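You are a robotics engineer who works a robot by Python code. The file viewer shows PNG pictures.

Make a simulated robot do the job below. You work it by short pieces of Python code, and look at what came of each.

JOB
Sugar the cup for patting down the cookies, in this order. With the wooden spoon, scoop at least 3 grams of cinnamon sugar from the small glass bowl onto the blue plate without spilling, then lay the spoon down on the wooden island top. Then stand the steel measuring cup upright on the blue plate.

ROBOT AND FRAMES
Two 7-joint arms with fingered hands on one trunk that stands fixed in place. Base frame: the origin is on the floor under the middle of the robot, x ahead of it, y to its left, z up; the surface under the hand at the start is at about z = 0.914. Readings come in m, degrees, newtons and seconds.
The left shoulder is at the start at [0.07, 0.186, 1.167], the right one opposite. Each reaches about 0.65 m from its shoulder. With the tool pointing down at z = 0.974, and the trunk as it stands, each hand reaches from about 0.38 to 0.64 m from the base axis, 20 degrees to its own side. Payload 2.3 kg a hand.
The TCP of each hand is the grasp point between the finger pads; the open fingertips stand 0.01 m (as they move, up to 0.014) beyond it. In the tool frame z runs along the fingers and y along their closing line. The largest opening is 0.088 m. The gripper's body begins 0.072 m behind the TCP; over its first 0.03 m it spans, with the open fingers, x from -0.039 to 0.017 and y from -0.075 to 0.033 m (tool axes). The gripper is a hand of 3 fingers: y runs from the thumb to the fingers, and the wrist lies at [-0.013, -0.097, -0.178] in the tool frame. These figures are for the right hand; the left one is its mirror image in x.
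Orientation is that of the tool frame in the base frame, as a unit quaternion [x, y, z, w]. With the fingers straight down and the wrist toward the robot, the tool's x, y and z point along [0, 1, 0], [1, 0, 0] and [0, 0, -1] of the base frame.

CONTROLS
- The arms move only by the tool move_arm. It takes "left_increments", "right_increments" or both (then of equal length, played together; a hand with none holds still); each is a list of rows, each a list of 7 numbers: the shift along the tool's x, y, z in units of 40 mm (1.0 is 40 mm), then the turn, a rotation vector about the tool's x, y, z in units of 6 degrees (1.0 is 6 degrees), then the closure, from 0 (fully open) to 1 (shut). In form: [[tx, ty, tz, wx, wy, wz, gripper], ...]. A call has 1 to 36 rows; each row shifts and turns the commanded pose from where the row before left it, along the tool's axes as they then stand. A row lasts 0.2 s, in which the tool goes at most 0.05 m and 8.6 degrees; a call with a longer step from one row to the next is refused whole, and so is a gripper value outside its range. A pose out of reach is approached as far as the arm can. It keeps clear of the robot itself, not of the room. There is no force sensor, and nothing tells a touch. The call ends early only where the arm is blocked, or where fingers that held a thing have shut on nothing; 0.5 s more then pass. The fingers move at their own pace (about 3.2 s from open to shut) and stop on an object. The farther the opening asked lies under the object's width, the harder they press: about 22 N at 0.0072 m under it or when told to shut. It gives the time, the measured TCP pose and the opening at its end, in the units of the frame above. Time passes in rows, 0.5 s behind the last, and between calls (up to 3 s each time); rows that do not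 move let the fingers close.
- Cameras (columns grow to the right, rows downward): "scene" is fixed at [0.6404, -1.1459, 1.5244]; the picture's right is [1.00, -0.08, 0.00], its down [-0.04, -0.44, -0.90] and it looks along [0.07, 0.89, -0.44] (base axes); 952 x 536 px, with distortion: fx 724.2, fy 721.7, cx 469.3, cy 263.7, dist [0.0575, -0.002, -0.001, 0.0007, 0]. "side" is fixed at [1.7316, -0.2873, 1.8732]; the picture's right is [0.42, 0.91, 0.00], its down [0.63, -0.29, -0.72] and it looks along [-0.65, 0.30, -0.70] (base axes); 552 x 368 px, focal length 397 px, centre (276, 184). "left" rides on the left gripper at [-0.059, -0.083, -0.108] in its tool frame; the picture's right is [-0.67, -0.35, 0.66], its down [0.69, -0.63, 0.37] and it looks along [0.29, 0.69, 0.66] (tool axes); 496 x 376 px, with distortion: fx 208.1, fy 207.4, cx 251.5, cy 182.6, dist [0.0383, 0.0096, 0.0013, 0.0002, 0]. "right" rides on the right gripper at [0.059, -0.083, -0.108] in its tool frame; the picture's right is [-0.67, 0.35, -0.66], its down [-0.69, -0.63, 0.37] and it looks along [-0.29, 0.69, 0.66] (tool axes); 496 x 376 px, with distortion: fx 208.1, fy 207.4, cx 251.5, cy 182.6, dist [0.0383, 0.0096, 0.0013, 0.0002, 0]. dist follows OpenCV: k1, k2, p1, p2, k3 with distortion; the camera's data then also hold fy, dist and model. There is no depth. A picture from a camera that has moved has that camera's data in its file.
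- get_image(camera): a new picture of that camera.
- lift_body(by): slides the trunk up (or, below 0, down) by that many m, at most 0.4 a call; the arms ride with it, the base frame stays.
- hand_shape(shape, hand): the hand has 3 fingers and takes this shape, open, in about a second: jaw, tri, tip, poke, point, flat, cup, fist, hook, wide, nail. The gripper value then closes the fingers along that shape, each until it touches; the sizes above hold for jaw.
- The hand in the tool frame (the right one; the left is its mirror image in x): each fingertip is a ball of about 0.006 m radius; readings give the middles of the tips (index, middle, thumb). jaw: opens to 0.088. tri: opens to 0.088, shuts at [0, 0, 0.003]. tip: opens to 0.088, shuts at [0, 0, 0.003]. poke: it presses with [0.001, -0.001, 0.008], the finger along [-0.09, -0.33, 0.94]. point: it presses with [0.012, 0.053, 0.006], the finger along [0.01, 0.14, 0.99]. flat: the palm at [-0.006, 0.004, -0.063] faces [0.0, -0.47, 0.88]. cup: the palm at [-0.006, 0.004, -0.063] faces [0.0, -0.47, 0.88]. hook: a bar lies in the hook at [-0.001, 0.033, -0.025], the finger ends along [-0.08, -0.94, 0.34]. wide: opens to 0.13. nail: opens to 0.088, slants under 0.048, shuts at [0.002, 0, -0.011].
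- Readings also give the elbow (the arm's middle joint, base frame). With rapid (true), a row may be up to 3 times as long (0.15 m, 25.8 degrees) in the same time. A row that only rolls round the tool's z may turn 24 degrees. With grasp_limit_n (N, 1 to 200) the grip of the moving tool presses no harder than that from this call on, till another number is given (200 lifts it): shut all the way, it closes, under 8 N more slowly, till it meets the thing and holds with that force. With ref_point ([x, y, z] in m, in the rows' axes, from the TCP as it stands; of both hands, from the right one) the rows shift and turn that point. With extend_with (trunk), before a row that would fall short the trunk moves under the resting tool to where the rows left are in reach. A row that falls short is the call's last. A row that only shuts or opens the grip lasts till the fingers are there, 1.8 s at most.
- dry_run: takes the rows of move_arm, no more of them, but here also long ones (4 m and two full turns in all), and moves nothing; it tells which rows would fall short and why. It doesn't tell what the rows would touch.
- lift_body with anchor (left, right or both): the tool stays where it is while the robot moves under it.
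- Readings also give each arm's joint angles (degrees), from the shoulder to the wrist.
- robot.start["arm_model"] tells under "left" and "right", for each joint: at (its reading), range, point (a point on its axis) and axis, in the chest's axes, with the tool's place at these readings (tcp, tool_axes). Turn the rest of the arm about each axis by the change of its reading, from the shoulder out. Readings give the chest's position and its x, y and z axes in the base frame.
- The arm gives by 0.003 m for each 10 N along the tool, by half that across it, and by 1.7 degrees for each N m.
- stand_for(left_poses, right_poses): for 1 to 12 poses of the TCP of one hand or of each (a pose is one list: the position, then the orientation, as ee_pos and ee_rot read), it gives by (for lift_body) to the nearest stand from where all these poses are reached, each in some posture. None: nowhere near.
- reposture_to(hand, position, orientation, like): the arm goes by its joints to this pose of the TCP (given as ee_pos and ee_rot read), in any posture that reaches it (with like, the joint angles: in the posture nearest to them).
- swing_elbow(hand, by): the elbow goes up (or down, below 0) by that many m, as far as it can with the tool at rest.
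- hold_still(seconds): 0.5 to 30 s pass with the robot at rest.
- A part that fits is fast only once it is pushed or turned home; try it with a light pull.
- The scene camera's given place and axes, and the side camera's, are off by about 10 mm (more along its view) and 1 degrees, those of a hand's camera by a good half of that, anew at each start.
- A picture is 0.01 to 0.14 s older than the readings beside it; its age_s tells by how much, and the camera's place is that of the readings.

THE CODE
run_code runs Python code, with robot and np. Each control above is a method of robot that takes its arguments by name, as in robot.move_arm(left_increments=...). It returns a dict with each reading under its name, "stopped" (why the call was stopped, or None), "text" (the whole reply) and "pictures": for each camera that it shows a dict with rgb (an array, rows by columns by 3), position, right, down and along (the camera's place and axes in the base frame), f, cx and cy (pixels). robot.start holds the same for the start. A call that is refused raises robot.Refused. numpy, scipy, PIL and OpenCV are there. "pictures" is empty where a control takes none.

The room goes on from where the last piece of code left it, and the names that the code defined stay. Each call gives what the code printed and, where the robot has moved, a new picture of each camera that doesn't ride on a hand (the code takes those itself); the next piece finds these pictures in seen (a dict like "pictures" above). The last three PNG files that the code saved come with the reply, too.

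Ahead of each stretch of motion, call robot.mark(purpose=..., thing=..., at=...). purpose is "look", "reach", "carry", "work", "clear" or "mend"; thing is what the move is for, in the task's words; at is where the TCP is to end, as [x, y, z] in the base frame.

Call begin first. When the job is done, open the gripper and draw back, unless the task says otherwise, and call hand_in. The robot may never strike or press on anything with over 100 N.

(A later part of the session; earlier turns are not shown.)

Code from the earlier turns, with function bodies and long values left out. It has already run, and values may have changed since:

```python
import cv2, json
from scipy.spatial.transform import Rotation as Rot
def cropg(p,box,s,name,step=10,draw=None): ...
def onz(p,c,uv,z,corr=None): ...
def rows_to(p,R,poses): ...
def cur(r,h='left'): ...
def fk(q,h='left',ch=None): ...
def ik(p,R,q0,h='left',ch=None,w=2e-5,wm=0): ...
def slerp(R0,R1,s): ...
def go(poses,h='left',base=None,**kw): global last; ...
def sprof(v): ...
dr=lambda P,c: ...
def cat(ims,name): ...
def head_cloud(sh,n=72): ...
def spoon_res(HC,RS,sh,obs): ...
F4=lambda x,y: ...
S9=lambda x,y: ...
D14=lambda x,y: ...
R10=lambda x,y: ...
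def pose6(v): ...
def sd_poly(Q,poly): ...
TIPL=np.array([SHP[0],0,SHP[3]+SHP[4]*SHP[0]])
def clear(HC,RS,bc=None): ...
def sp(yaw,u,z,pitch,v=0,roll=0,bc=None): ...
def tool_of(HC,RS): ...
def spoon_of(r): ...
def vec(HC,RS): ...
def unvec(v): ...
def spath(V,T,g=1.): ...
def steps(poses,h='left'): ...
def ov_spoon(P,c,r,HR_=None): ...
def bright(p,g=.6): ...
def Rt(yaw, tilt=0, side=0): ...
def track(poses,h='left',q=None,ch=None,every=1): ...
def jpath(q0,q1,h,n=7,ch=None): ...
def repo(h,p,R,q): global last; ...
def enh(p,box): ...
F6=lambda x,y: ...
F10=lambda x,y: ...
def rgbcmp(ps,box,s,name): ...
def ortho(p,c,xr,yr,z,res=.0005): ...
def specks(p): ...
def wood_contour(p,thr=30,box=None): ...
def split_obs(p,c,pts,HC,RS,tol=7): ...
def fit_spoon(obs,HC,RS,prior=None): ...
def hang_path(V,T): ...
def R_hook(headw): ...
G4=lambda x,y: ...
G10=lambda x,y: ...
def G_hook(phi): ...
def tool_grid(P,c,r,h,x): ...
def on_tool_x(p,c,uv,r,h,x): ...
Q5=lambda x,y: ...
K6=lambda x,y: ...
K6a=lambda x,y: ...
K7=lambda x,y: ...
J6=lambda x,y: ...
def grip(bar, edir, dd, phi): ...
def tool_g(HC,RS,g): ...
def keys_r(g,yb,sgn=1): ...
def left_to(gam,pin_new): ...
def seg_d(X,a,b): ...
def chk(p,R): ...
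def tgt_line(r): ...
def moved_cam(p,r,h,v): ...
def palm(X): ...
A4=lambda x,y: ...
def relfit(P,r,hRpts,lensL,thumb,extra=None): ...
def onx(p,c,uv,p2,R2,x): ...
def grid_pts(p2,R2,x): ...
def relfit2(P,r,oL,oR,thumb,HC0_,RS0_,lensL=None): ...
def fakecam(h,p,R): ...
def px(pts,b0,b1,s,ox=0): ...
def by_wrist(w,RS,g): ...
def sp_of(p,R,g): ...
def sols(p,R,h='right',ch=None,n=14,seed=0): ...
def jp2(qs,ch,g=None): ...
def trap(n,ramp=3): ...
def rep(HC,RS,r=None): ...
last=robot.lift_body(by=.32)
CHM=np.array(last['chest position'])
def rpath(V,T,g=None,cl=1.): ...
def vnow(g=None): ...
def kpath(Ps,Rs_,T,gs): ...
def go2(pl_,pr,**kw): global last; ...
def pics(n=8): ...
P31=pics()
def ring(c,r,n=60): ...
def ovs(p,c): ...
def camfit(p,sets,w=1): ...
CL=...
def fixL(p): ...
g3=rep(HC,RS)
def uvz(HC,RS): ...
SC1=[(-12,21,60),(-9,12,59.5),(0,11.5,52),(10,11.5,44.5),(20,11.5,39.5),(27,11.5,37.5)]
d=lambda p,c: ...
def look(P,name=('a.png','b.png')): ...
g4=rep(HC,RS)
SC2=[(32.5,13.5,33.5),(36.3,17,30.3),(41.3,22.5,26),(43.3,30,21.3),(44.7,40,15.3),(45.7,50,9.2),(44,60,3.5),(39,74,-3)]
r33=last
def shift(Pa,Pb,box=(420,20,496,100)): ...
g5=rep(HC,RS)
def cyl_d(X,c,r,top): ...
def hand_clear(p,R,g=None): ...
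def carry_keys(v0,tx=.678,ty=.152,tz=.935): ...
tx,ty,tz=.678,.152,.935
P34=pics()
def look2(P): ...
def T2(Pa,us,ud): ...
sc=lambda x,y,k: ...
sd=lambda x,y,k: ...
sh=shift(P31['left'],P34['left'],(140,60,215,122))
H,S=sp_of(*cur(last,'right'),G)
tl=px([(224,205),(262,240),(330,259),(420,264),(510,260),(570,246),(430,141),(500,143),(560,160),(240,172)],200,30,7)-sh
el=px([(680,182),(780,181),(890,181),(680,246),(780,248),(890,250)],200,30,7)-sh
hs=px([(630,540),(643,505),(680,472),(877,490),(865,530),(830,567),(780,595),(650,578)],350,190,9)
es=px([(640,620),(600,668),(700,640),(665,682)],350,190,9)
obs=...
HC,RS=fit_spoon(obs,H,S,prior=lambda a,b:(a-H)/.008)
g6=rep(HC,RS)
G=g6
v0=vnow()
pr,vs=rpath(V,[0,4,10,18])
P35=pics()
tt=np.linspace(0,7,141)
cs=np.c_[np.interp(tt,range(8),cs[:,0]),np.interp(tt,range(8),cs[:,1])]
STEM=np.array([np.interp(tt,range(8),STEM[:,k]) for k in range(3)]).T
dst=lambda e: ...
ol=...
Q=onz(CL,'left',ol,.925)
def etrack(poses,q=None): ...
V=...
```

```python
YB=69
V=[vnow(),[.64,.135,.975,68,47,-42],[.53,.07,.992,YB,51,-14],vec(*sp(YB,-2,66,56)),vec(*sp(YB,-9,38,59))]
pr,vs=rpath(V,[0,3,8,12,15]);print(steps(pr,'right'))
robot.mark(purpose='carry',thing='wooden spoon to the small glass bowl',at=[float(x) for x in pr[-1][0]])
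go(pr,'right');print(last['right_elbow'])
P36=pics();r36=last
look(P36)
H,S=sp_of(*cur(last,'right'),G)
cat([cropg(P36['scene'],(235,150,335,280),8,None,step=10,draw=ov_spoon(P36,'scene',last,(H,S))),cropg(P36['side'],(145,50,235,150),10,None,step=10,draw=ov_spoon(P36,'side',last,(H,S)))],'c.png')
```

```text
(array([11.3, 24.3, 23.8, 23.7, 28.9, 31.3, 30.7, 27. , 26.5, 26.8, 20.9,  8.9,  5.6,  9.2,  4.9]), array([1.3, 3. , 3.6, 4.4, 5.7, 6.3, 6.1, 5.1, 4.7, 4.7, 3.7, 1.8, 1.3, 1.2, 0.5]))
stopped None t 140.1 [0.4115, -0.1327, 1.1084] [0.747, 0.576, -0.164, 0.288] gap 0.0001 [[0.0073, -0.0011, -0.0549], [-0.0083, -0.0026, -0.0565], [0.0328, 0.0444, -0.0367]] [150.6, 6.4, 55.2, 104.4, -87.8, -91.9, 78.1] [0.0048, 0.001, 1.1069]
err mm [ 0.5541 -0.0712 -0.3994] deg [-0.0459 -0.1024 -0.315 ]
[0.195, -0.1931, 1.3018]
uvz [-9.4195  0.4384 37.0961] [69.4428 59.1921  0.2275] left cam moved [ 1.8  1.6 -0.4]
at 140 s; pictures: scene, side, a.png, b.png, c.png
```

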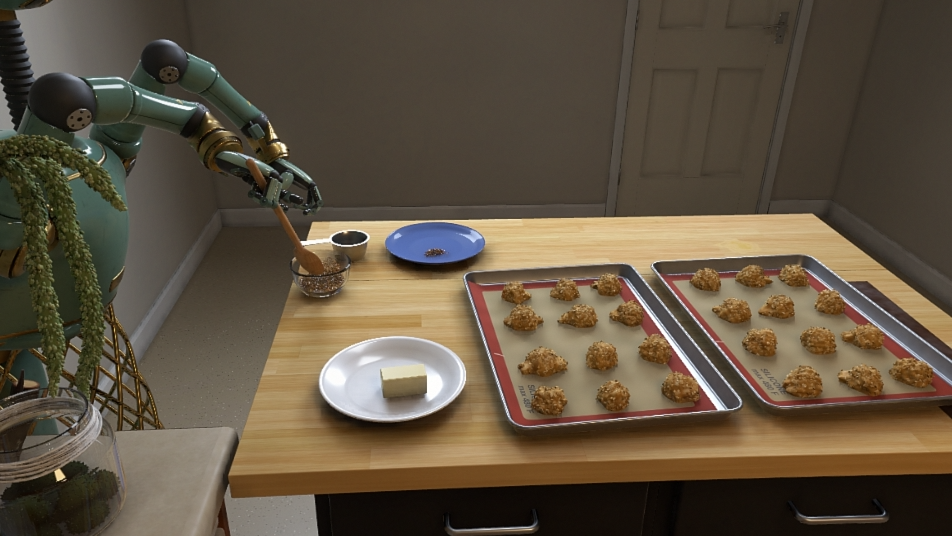

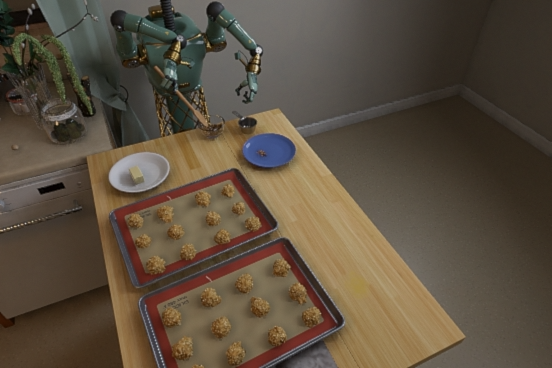

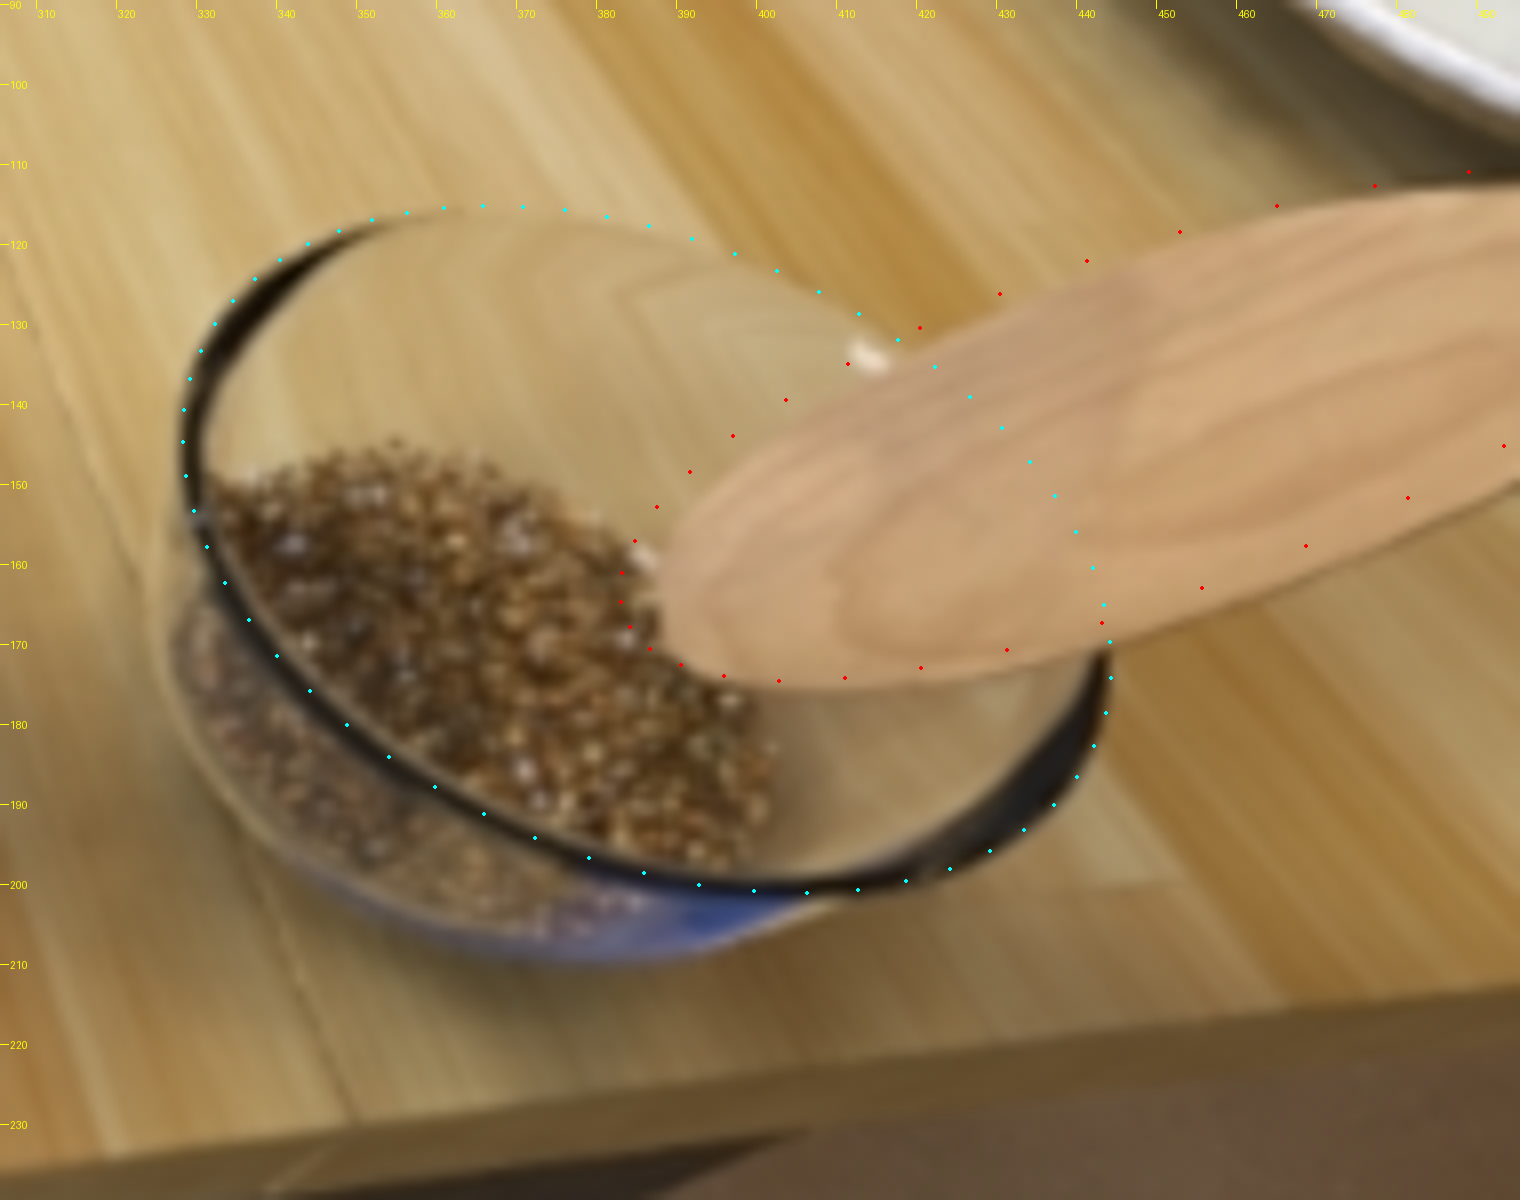

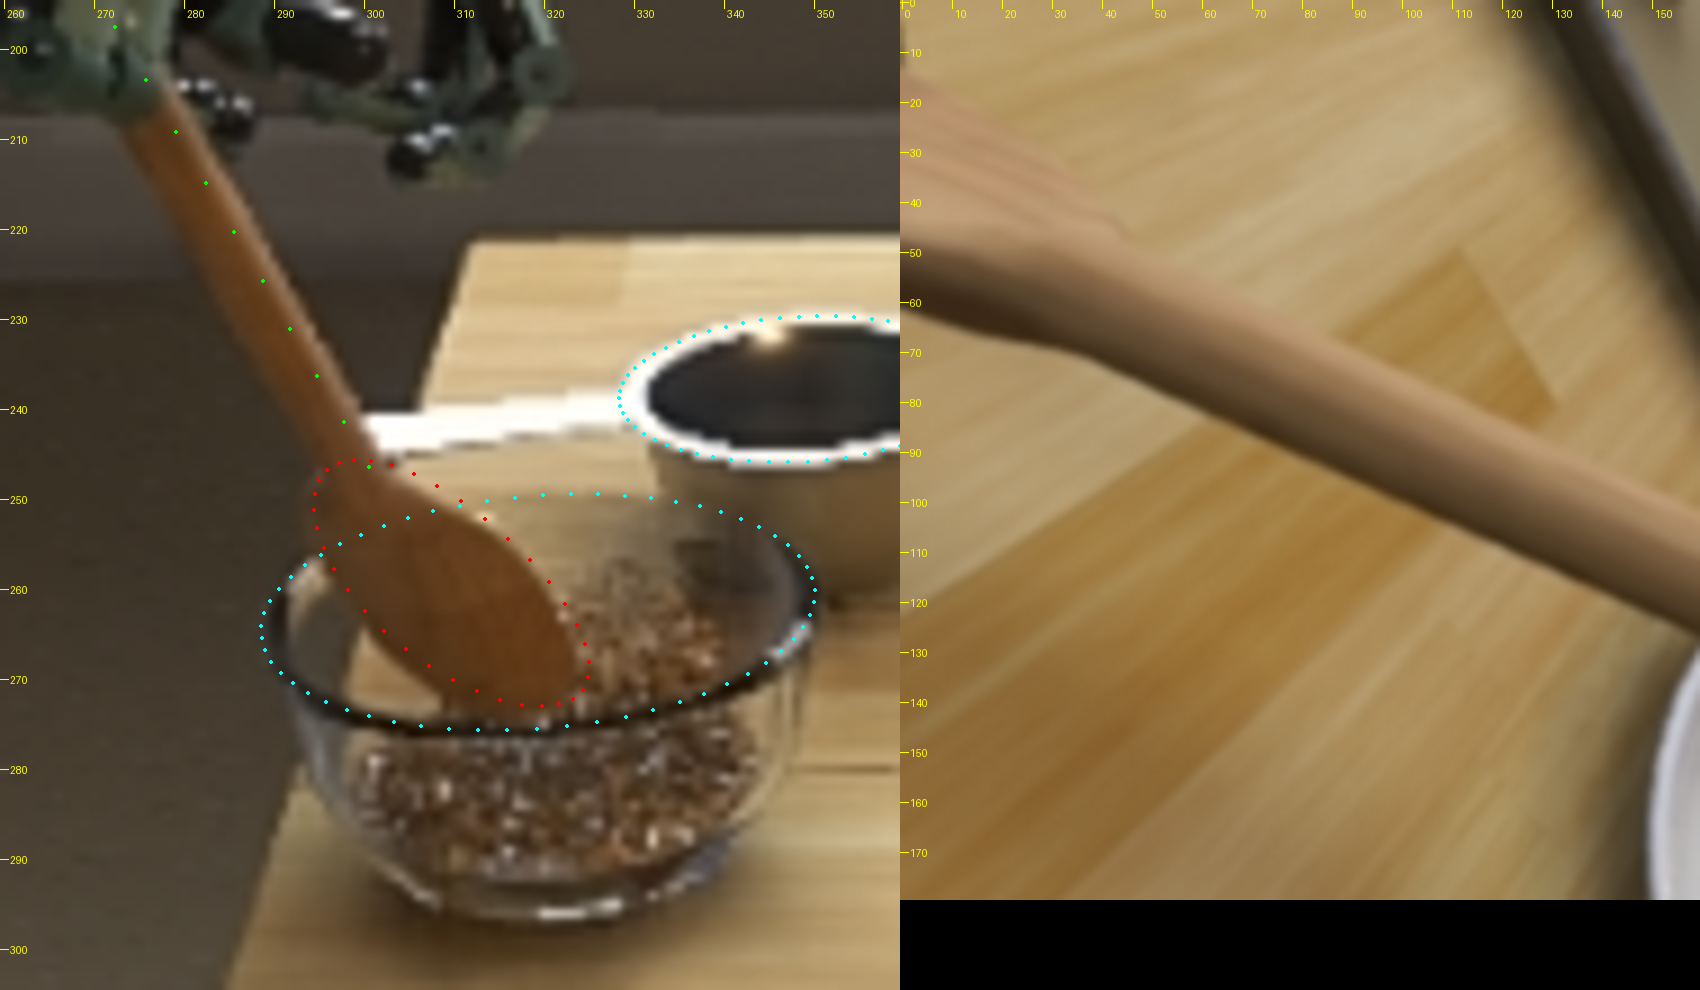

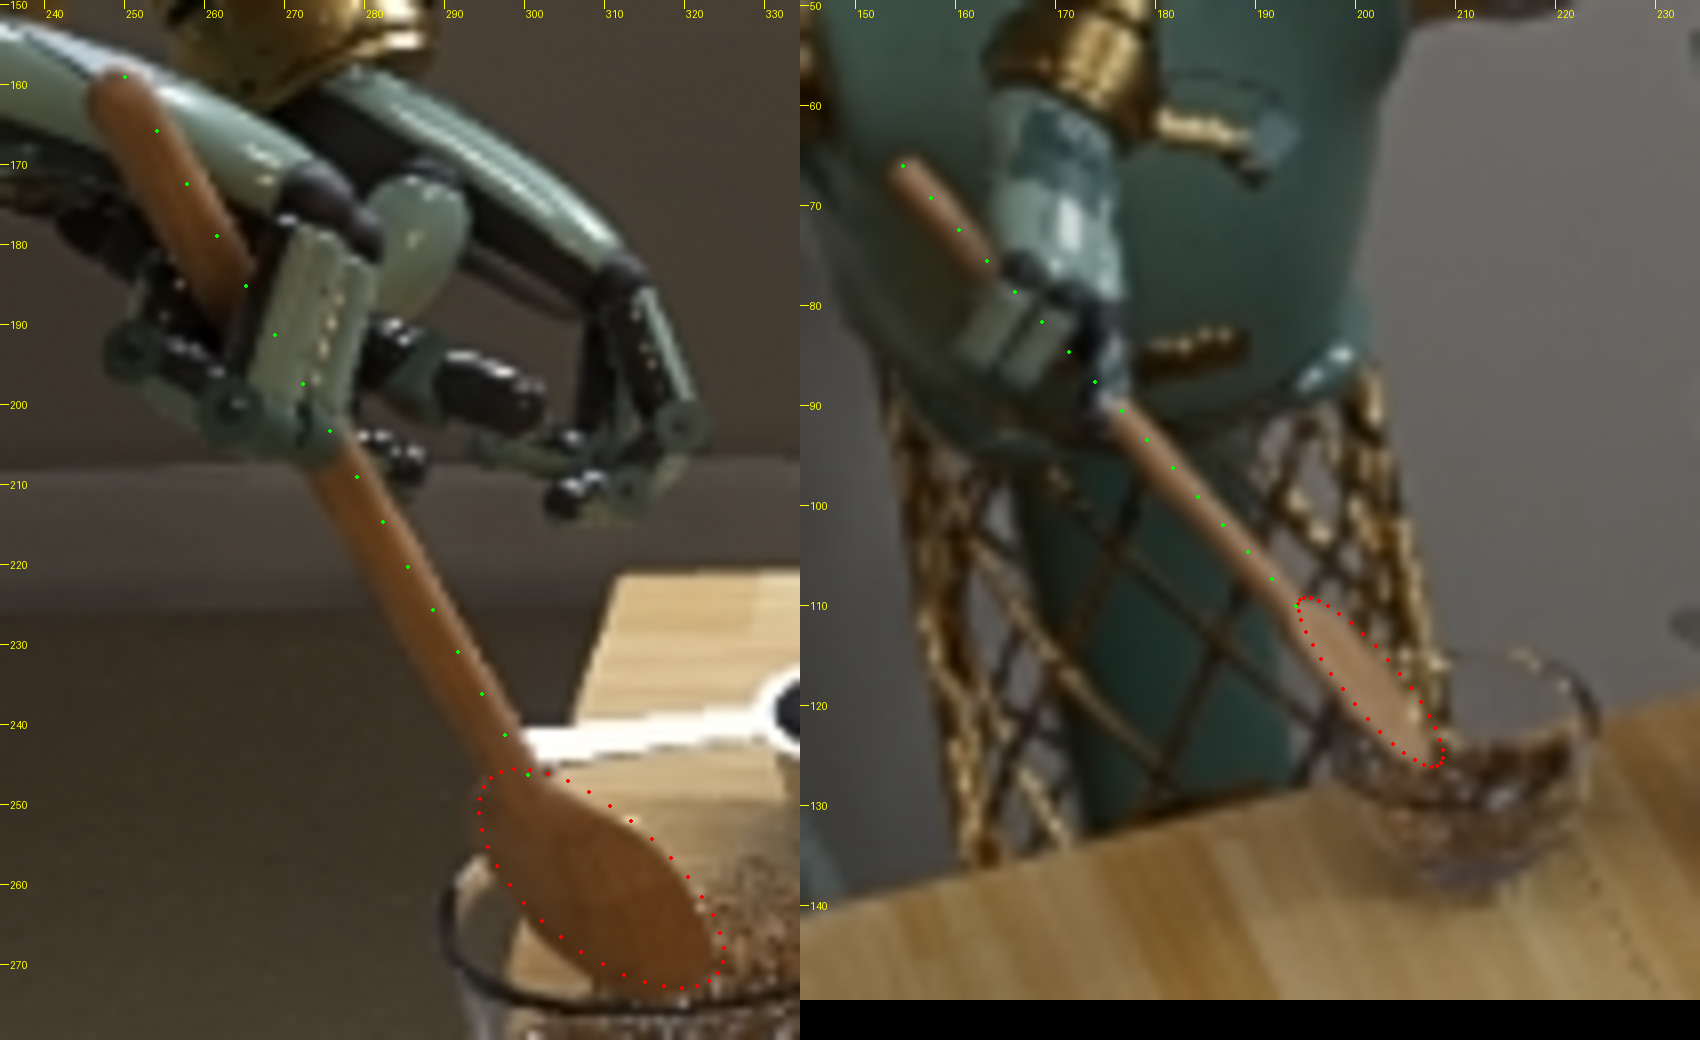

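```python
sh=shift(P31['left'],P36['left'],(300,215,496,250));print(sh)
tl=px([(657,605),(665,565),(700,510),(780,440),(900,368),(1050,292),(1200,233),(1350,197),(1480,185),(680,650),(730,678),(820,690),(950,678),(1100,642),(1250,592),(1400,532),(1500,487)],306,90,8)-sh
hs=px([(420,486),(490,527),(545,590),(575,650),(578,685),(420,690),(370,645),(330,580),(313,520)],260,195,9)
es=px([(385,490),(440,585),(500,685),(335,530),(395,632),(455,730),(185,145),(230,225),(120,180),(170,268)],235,150,8)
obs=[('top',CL,'left',tl),('head',P36['scene'],'scene',hs),('handle',P36['scene'],'scene',es),('end',P36['scene'],'scene',px([(112,82)],235,150,8)),('end',P36['side'],'side',px([(897,162)],145,50,10,800))]
HC,RS=fit_spoon(obs,H,S)
g7=rep(HC,RS);print(uvz(HC,RS),uvz(H,S))
for n,g in zip('34567',(g3,g4,g5,g6,g7)): print(n,'tip rel. to g7, spoon axes, mm',g7[1].T@(g[0]+g[1]@TIPL-g7[0]-g7[1]@TIPL)*1e3,np.degrees(Rot.from_matrix(g7[1].T@g[1]).as_rotvec()))
```

```text
[0.127  0.0039]
rms 0.5308774864509361
HC [ 0.4502 -0.0149  0.9871] ypr [68.4139 59.5134 -1.1139] hc tool [ 0.1712 -0.0123  0.0251] dir [ 0.9115 -0.1101  0.3963] phi -60.433405814400246 wrist [-0.2388  0.1379  0.0782] bar [ 0.      0.0083 -0.0494]
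[-14.0589  -0.4805  36.7102] [-9.4195  0.4384 37.0961]
3 tip rel. to g7, spoon axes, mm [ 0.7175  0.1881 13.8582] [-0.9495 -2.5785 -0.1723]
4 tip rel. to g7, spoon axes, mm [ 3.3236  1.0806 14.9427] [-1.4261 -1.9948 -0.9877]
5 tip rel. to g7, spoon axes, mm [3.2502 2.8334 9.3601] [-0.6053 -2.0215  0.8818]
6 tip rel. to g7, spoon axes, mm [2.0163 0.8848 4.2035] [ 0.4563 -0.3254  0.522 ]
7 tip rel. to g7, spoon axes, mm [0. 0. 0.] [0. 0. 0.]
at 140 s; pictures: none, as the robot has not moved
```

```python
def gmix(ga,gb,s): return ga[0]+(gb[0]-ga[0])*s,slerp(ga[1],gb[1],s)
def rpath2(V,T,gf):
    _,vs=rpath(V,T);return [(*tool_g(*unvec(v),gf(v)),1.) for v in vs],vs
gf=lambda v:gmix(g7,g6,float(np.clip((59-v[4])/20,0,1)))
K2=[(-19,21,65),(-16,12.3,64.5),(-8,11.5,58.5),(0,11.3,52),(10,11.2,44.3),(20,11.2,39.3),(28,11.4,36.7),(33,13.5,33.5),(37,17,30.3),(42,22.5,25.8),(44.5,30,21.2),(46.2,40,15.2),(46.7,50,9.2),(44.5,61,4),(40,77,0)]
V=[vnow(g7)]+[vec(*sp(YB,*k)) for k in K2]
pr,vs=rpath2(V,[0,3,5,7,9,11,13,15,17,19,21,23,25,27,29,32],gf)
print(steps(pr,'right'))
for v in vs[1::2]: print(np.round(uvz(*unvec(v)),1),np.round(v[3:],1),np.round(np.array(clear(*unvec(v)))*1e3,1))
etrack(pr)
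cl=np.array([clear(*unvec(v)) for v in vs])*1e3;print(cl.min(0));assert cl[:,0].min()>-.5 and cl[:,1].min()>1.2
robot.mark(purpose='work',thing='cinnamon sugar, with the wooden spoon',at=[float(x) for x in pr[-1][0]])
go(pr,'right');print(last['right_elbow'],dst(np.array(last['right_elbow'])))
G=g6
P37=pics();r37=last
look(P37);print('plant',shift(P34['scene'],P37['scene'],(10,140,60,200)))
```

```text
(array([ 2.7,  5.1,  4. ,  5.7,  4.3,  7. , 11.2, 10. , 10.8, 13.1, 12.5,  9.5,  7.5,  5.1,  4.5,  4.8,  4.5,  4. ,  4.1,  5.4,  5.8,  4.9,  5. ,  6.2,  6.7,
        6.7,  6.2,  5.4,  3.4,  0.6,  1. ,  0.7]), array([1.4, 2.7, 1.4, 0.1, 0.4, 2.3, 3.7, 3.1, 3.3, 3.9, 3.7, 2.8, 2.1, 1.4, 1.2, 1.6, 1.6, 1.5, 1.7, 2.1, 2.4, 2.2, 2.4, 2.9, 3.1, 3.1, 2.9, 2.8, 2.4, 1.8,
       1.5, 0.6]))
[-17.7  -0.1  27.2] [68.8 63.6 -0.3] [11.7  6.2]
[-18.    0.   15.7] [69.  64.9  0. ] [5.8 1.7]
[-12.5   0.   11.8] [69.  62.2  0. ] [1.9 2.6]
[-4.1  0.  11.4] [69.  55.4  0. ] [1.4 3.7]
[ 4.9 -0.  11.2] [69. 48.  0.] [1.2 3.9]
[15.1 -0.  11.2] [69.  41.5  0. ] [1.1 4.7]
[24.3  0.  11.3] [69.  37.9 -0. ] [1.1 3. ]
[30.7  0.  12.2] [69.  35.1 -0. ] [1.3 3.2]
[35.  0. 15.] [69. 32.  0.] [0.3 3. ]
[39.6 -0.  19.5] [69.  28.2  0. ] [0.3 2.9]
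[43.4  0.  26. ] [69.  23.6  0. ] [0.7 2.7]
[45.5  0.  34.8] [69.  18.3 -0. ] [0.3 2.9]
[46.5  0.  44.9] [69.  12.1  0. ] [1.2 2.6]
[45.9  0.  55.5] [69.   6.4  0. ] [3.7 3.2]
[42.8 -0.  67.6] [69.   2.2  0. ] [14.4  8.3]
[40. -0. 77.] [69.  0.  0.] [24.1 14.2]
nearest stem 0.093 [ 124.   40.   37.  143. -157.  -77.  155.] [ 0.2338 -0.3208  1.194 ] max err 0.0001 q4max 143.0 q5min -157.0
[0.2544 1.653 ]
stopped None t 147.3 [0.407, -0.1417, 0.94] [0.813, 0.524, 0.253, 0.008] gap 0.0001 [[0.0073, -0.0011, -0.0549], [-0.0083, -0.0026, -0.0565], [0.0328, 0.0444, -0.0367]] [124.5, 38.1, 36.2, 144.1, -157.0, -78.0, 157.2] [0.0059, -0.0017, 1.1081]
err mm [-0.4437  0.0522 -0.0806] deg [ 0.0368 -0.176  -0.0226]
[0.2364, -0.3157, 1.198] 0.09654513562846845
uvz [40.0486  0.3384 76.2741] [68.9857  0.1748  0.0455] left cam moved [ 1.3 -1.7  0.9]
plant [-0.1077 -0.0722]
at 147 s; pictures: scene, side, a.png, b.png
```

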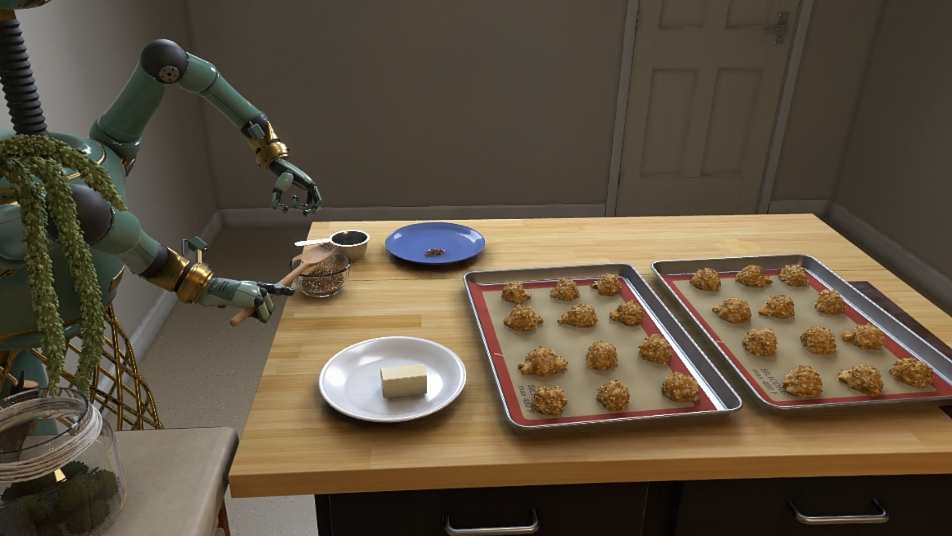

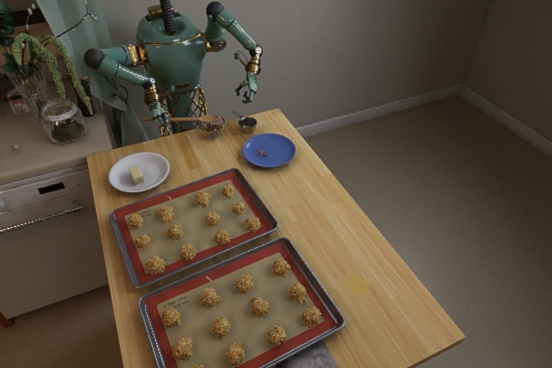

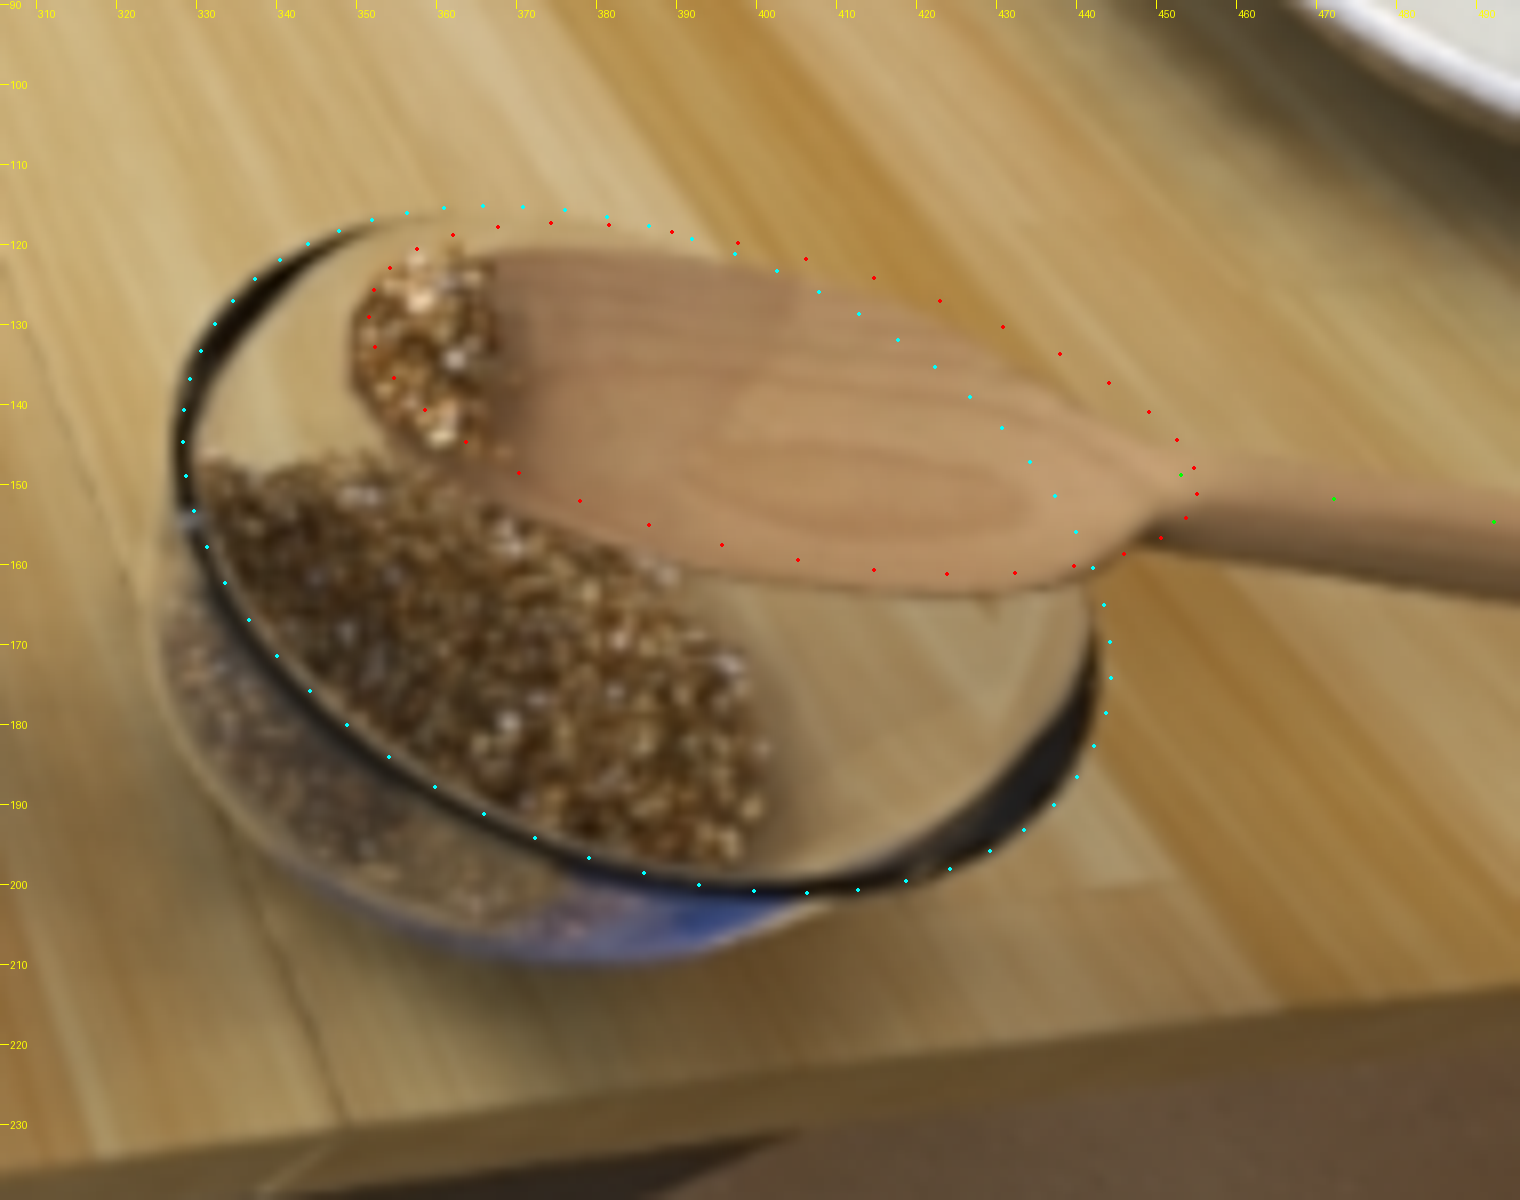

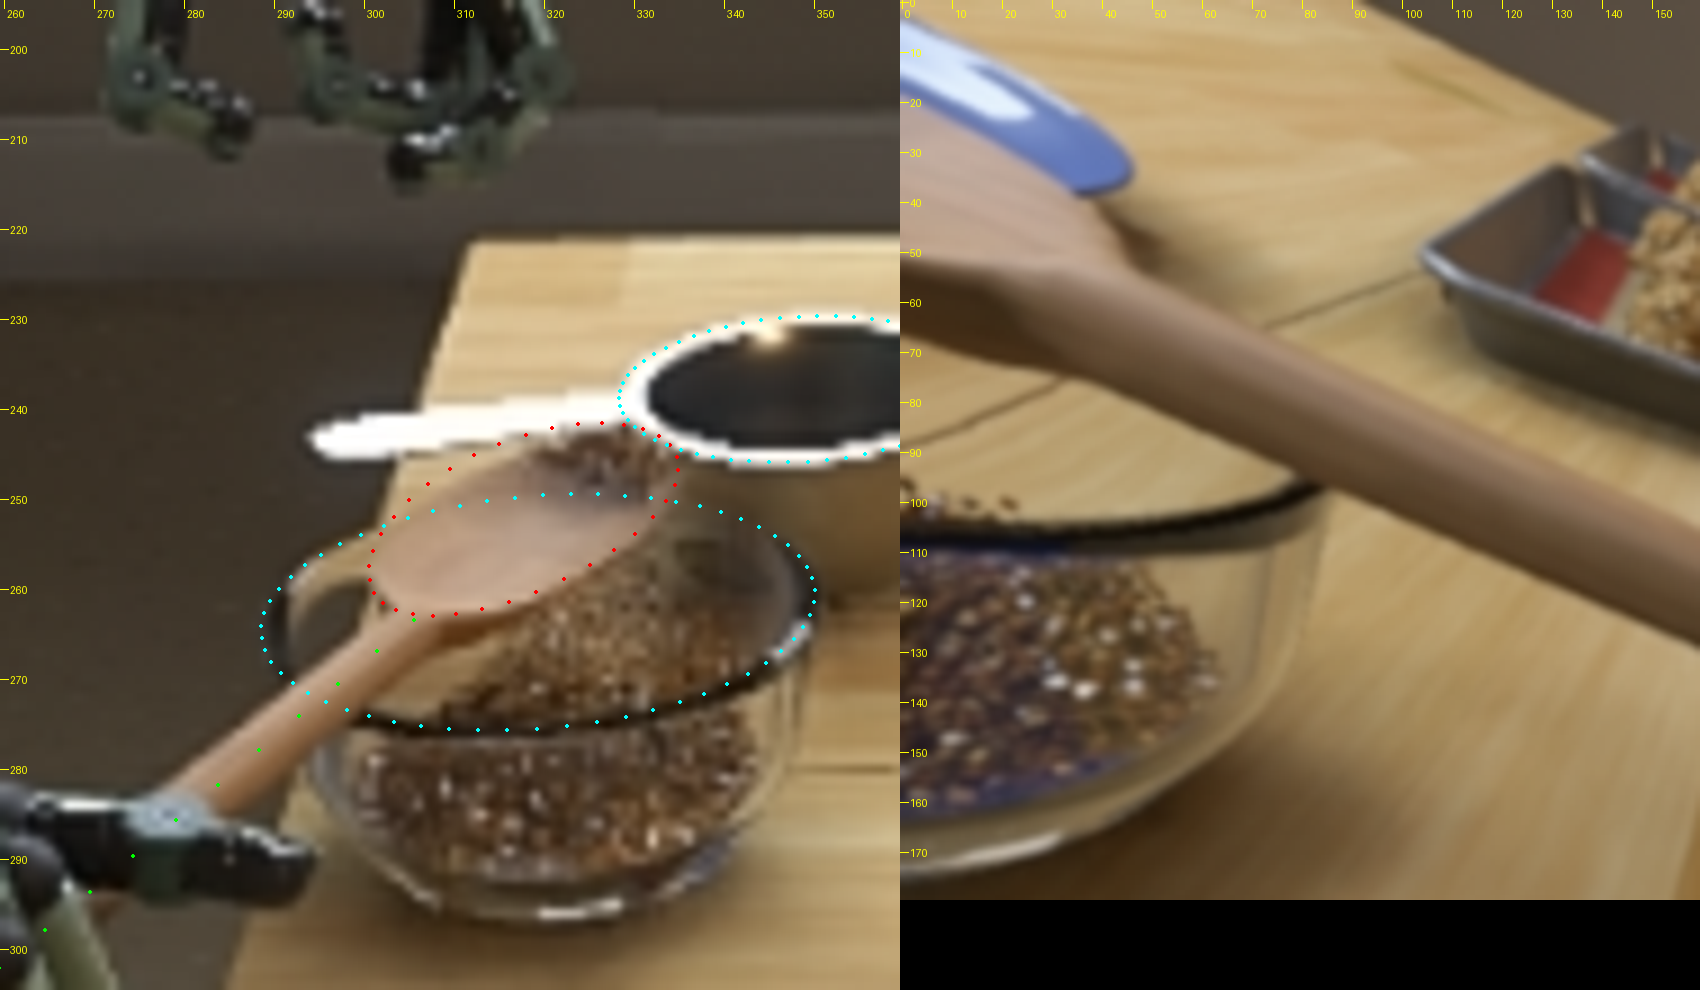

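```python
def deliver(tx,ty,tz):
    v0=vnow()
    V=[v0,[v0[0]+.075,v0[1]+.035,.996,70,-2,0],[tx-.014,ty-.007,.982,73.5,0,0],[tx,ty,tz+.006,73,15,-3],[tx,ty,tz+.001,71,29,-22],[tx,ty,tz+.002,68,46,-50]]
    pr,vs=rpath(V,[0,8,15,22,27,34])
    print(steps(pr,'right'),np.min([hand_clear(p,R) for p,R,_ in pr],0));etrack(pr)
    robot.mark(purpose='carry',thing='cinnamon sugar on the wooden spoon, onto the blue plate',at=[float(x) for x in pr[-1][0]])
    go(pr,'right');print(last['right_elbow'])
deliver(.681,.148,.941)
P38=pics();r38=last
look2(P38);print('plant',shift(P34['scene'],P38['scene'],(10,140,60,200)))
```

```text
(array([ 2.2,  6.2,  9.5, 11.9, 13.6, 14.6, 14.8, 14.2, 16.9, 21.7, 24.1, 24. , 21.3, 16.1,  8.4,  3.3,  2.8,  2.9,  3.6,  4.6,  5.8,  7.2,  8.7, 10.3, 11.5,
       12.1, 12. , 13. , 14.8, 15.4, 14.5, 12.2,  8.4,  3.1]), array([0.1, 0.3, 0.4, 0.4, 0.4, 0.4, 0.3, 0.2, 0.3, 0.6, 0.7, 0.8, 0.7, 0.6, 0.5, 0.9, 1.6, 2.1, 2.5, 2.7, 2.8, 2.7, 3.2, 4.4, 5.2, 5.4, 5. , 5.1, 5.8, 5.9,
       5.5, 4.6, 3.2, 1.2])) [ 12. 102.  31.  31.  17.]
nearest stem 0.097 [ 125.   38.   36.  142. -156.  -76.  156.] [ 0.2352 -0.3162  1.1982] max err 0.0001 q4max 142.0 q5min -156.0
stopped None t 155.2 [0.6602, -0.0256, 1.079] [0.535, 0.682, 0.159, 0.473] gap 0.0001 [[0.0073, -0.0011, -0.0549], [-0.0083, -0.0026, -0.0565], [0.0328, 0.0444, -0.0367]] [115.1, -14.9, 22.9, 52.6, -145.6, -41.4, 107.7] [0.0055, 0.0017, 1.1083]
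err mm [ 2.0694 -0.8518  2.9016] deg [-0.3859 -0.0498  0.403 ]
[0.2772, -0.1199, 1.1813]
[  0.6843   0.1478   0.947   67.6065  45.5501 -50.4721]
plant [-0.0327 -0.0384]
at 155 s; pictures: scene, side, a.png, b.png, c.png
```

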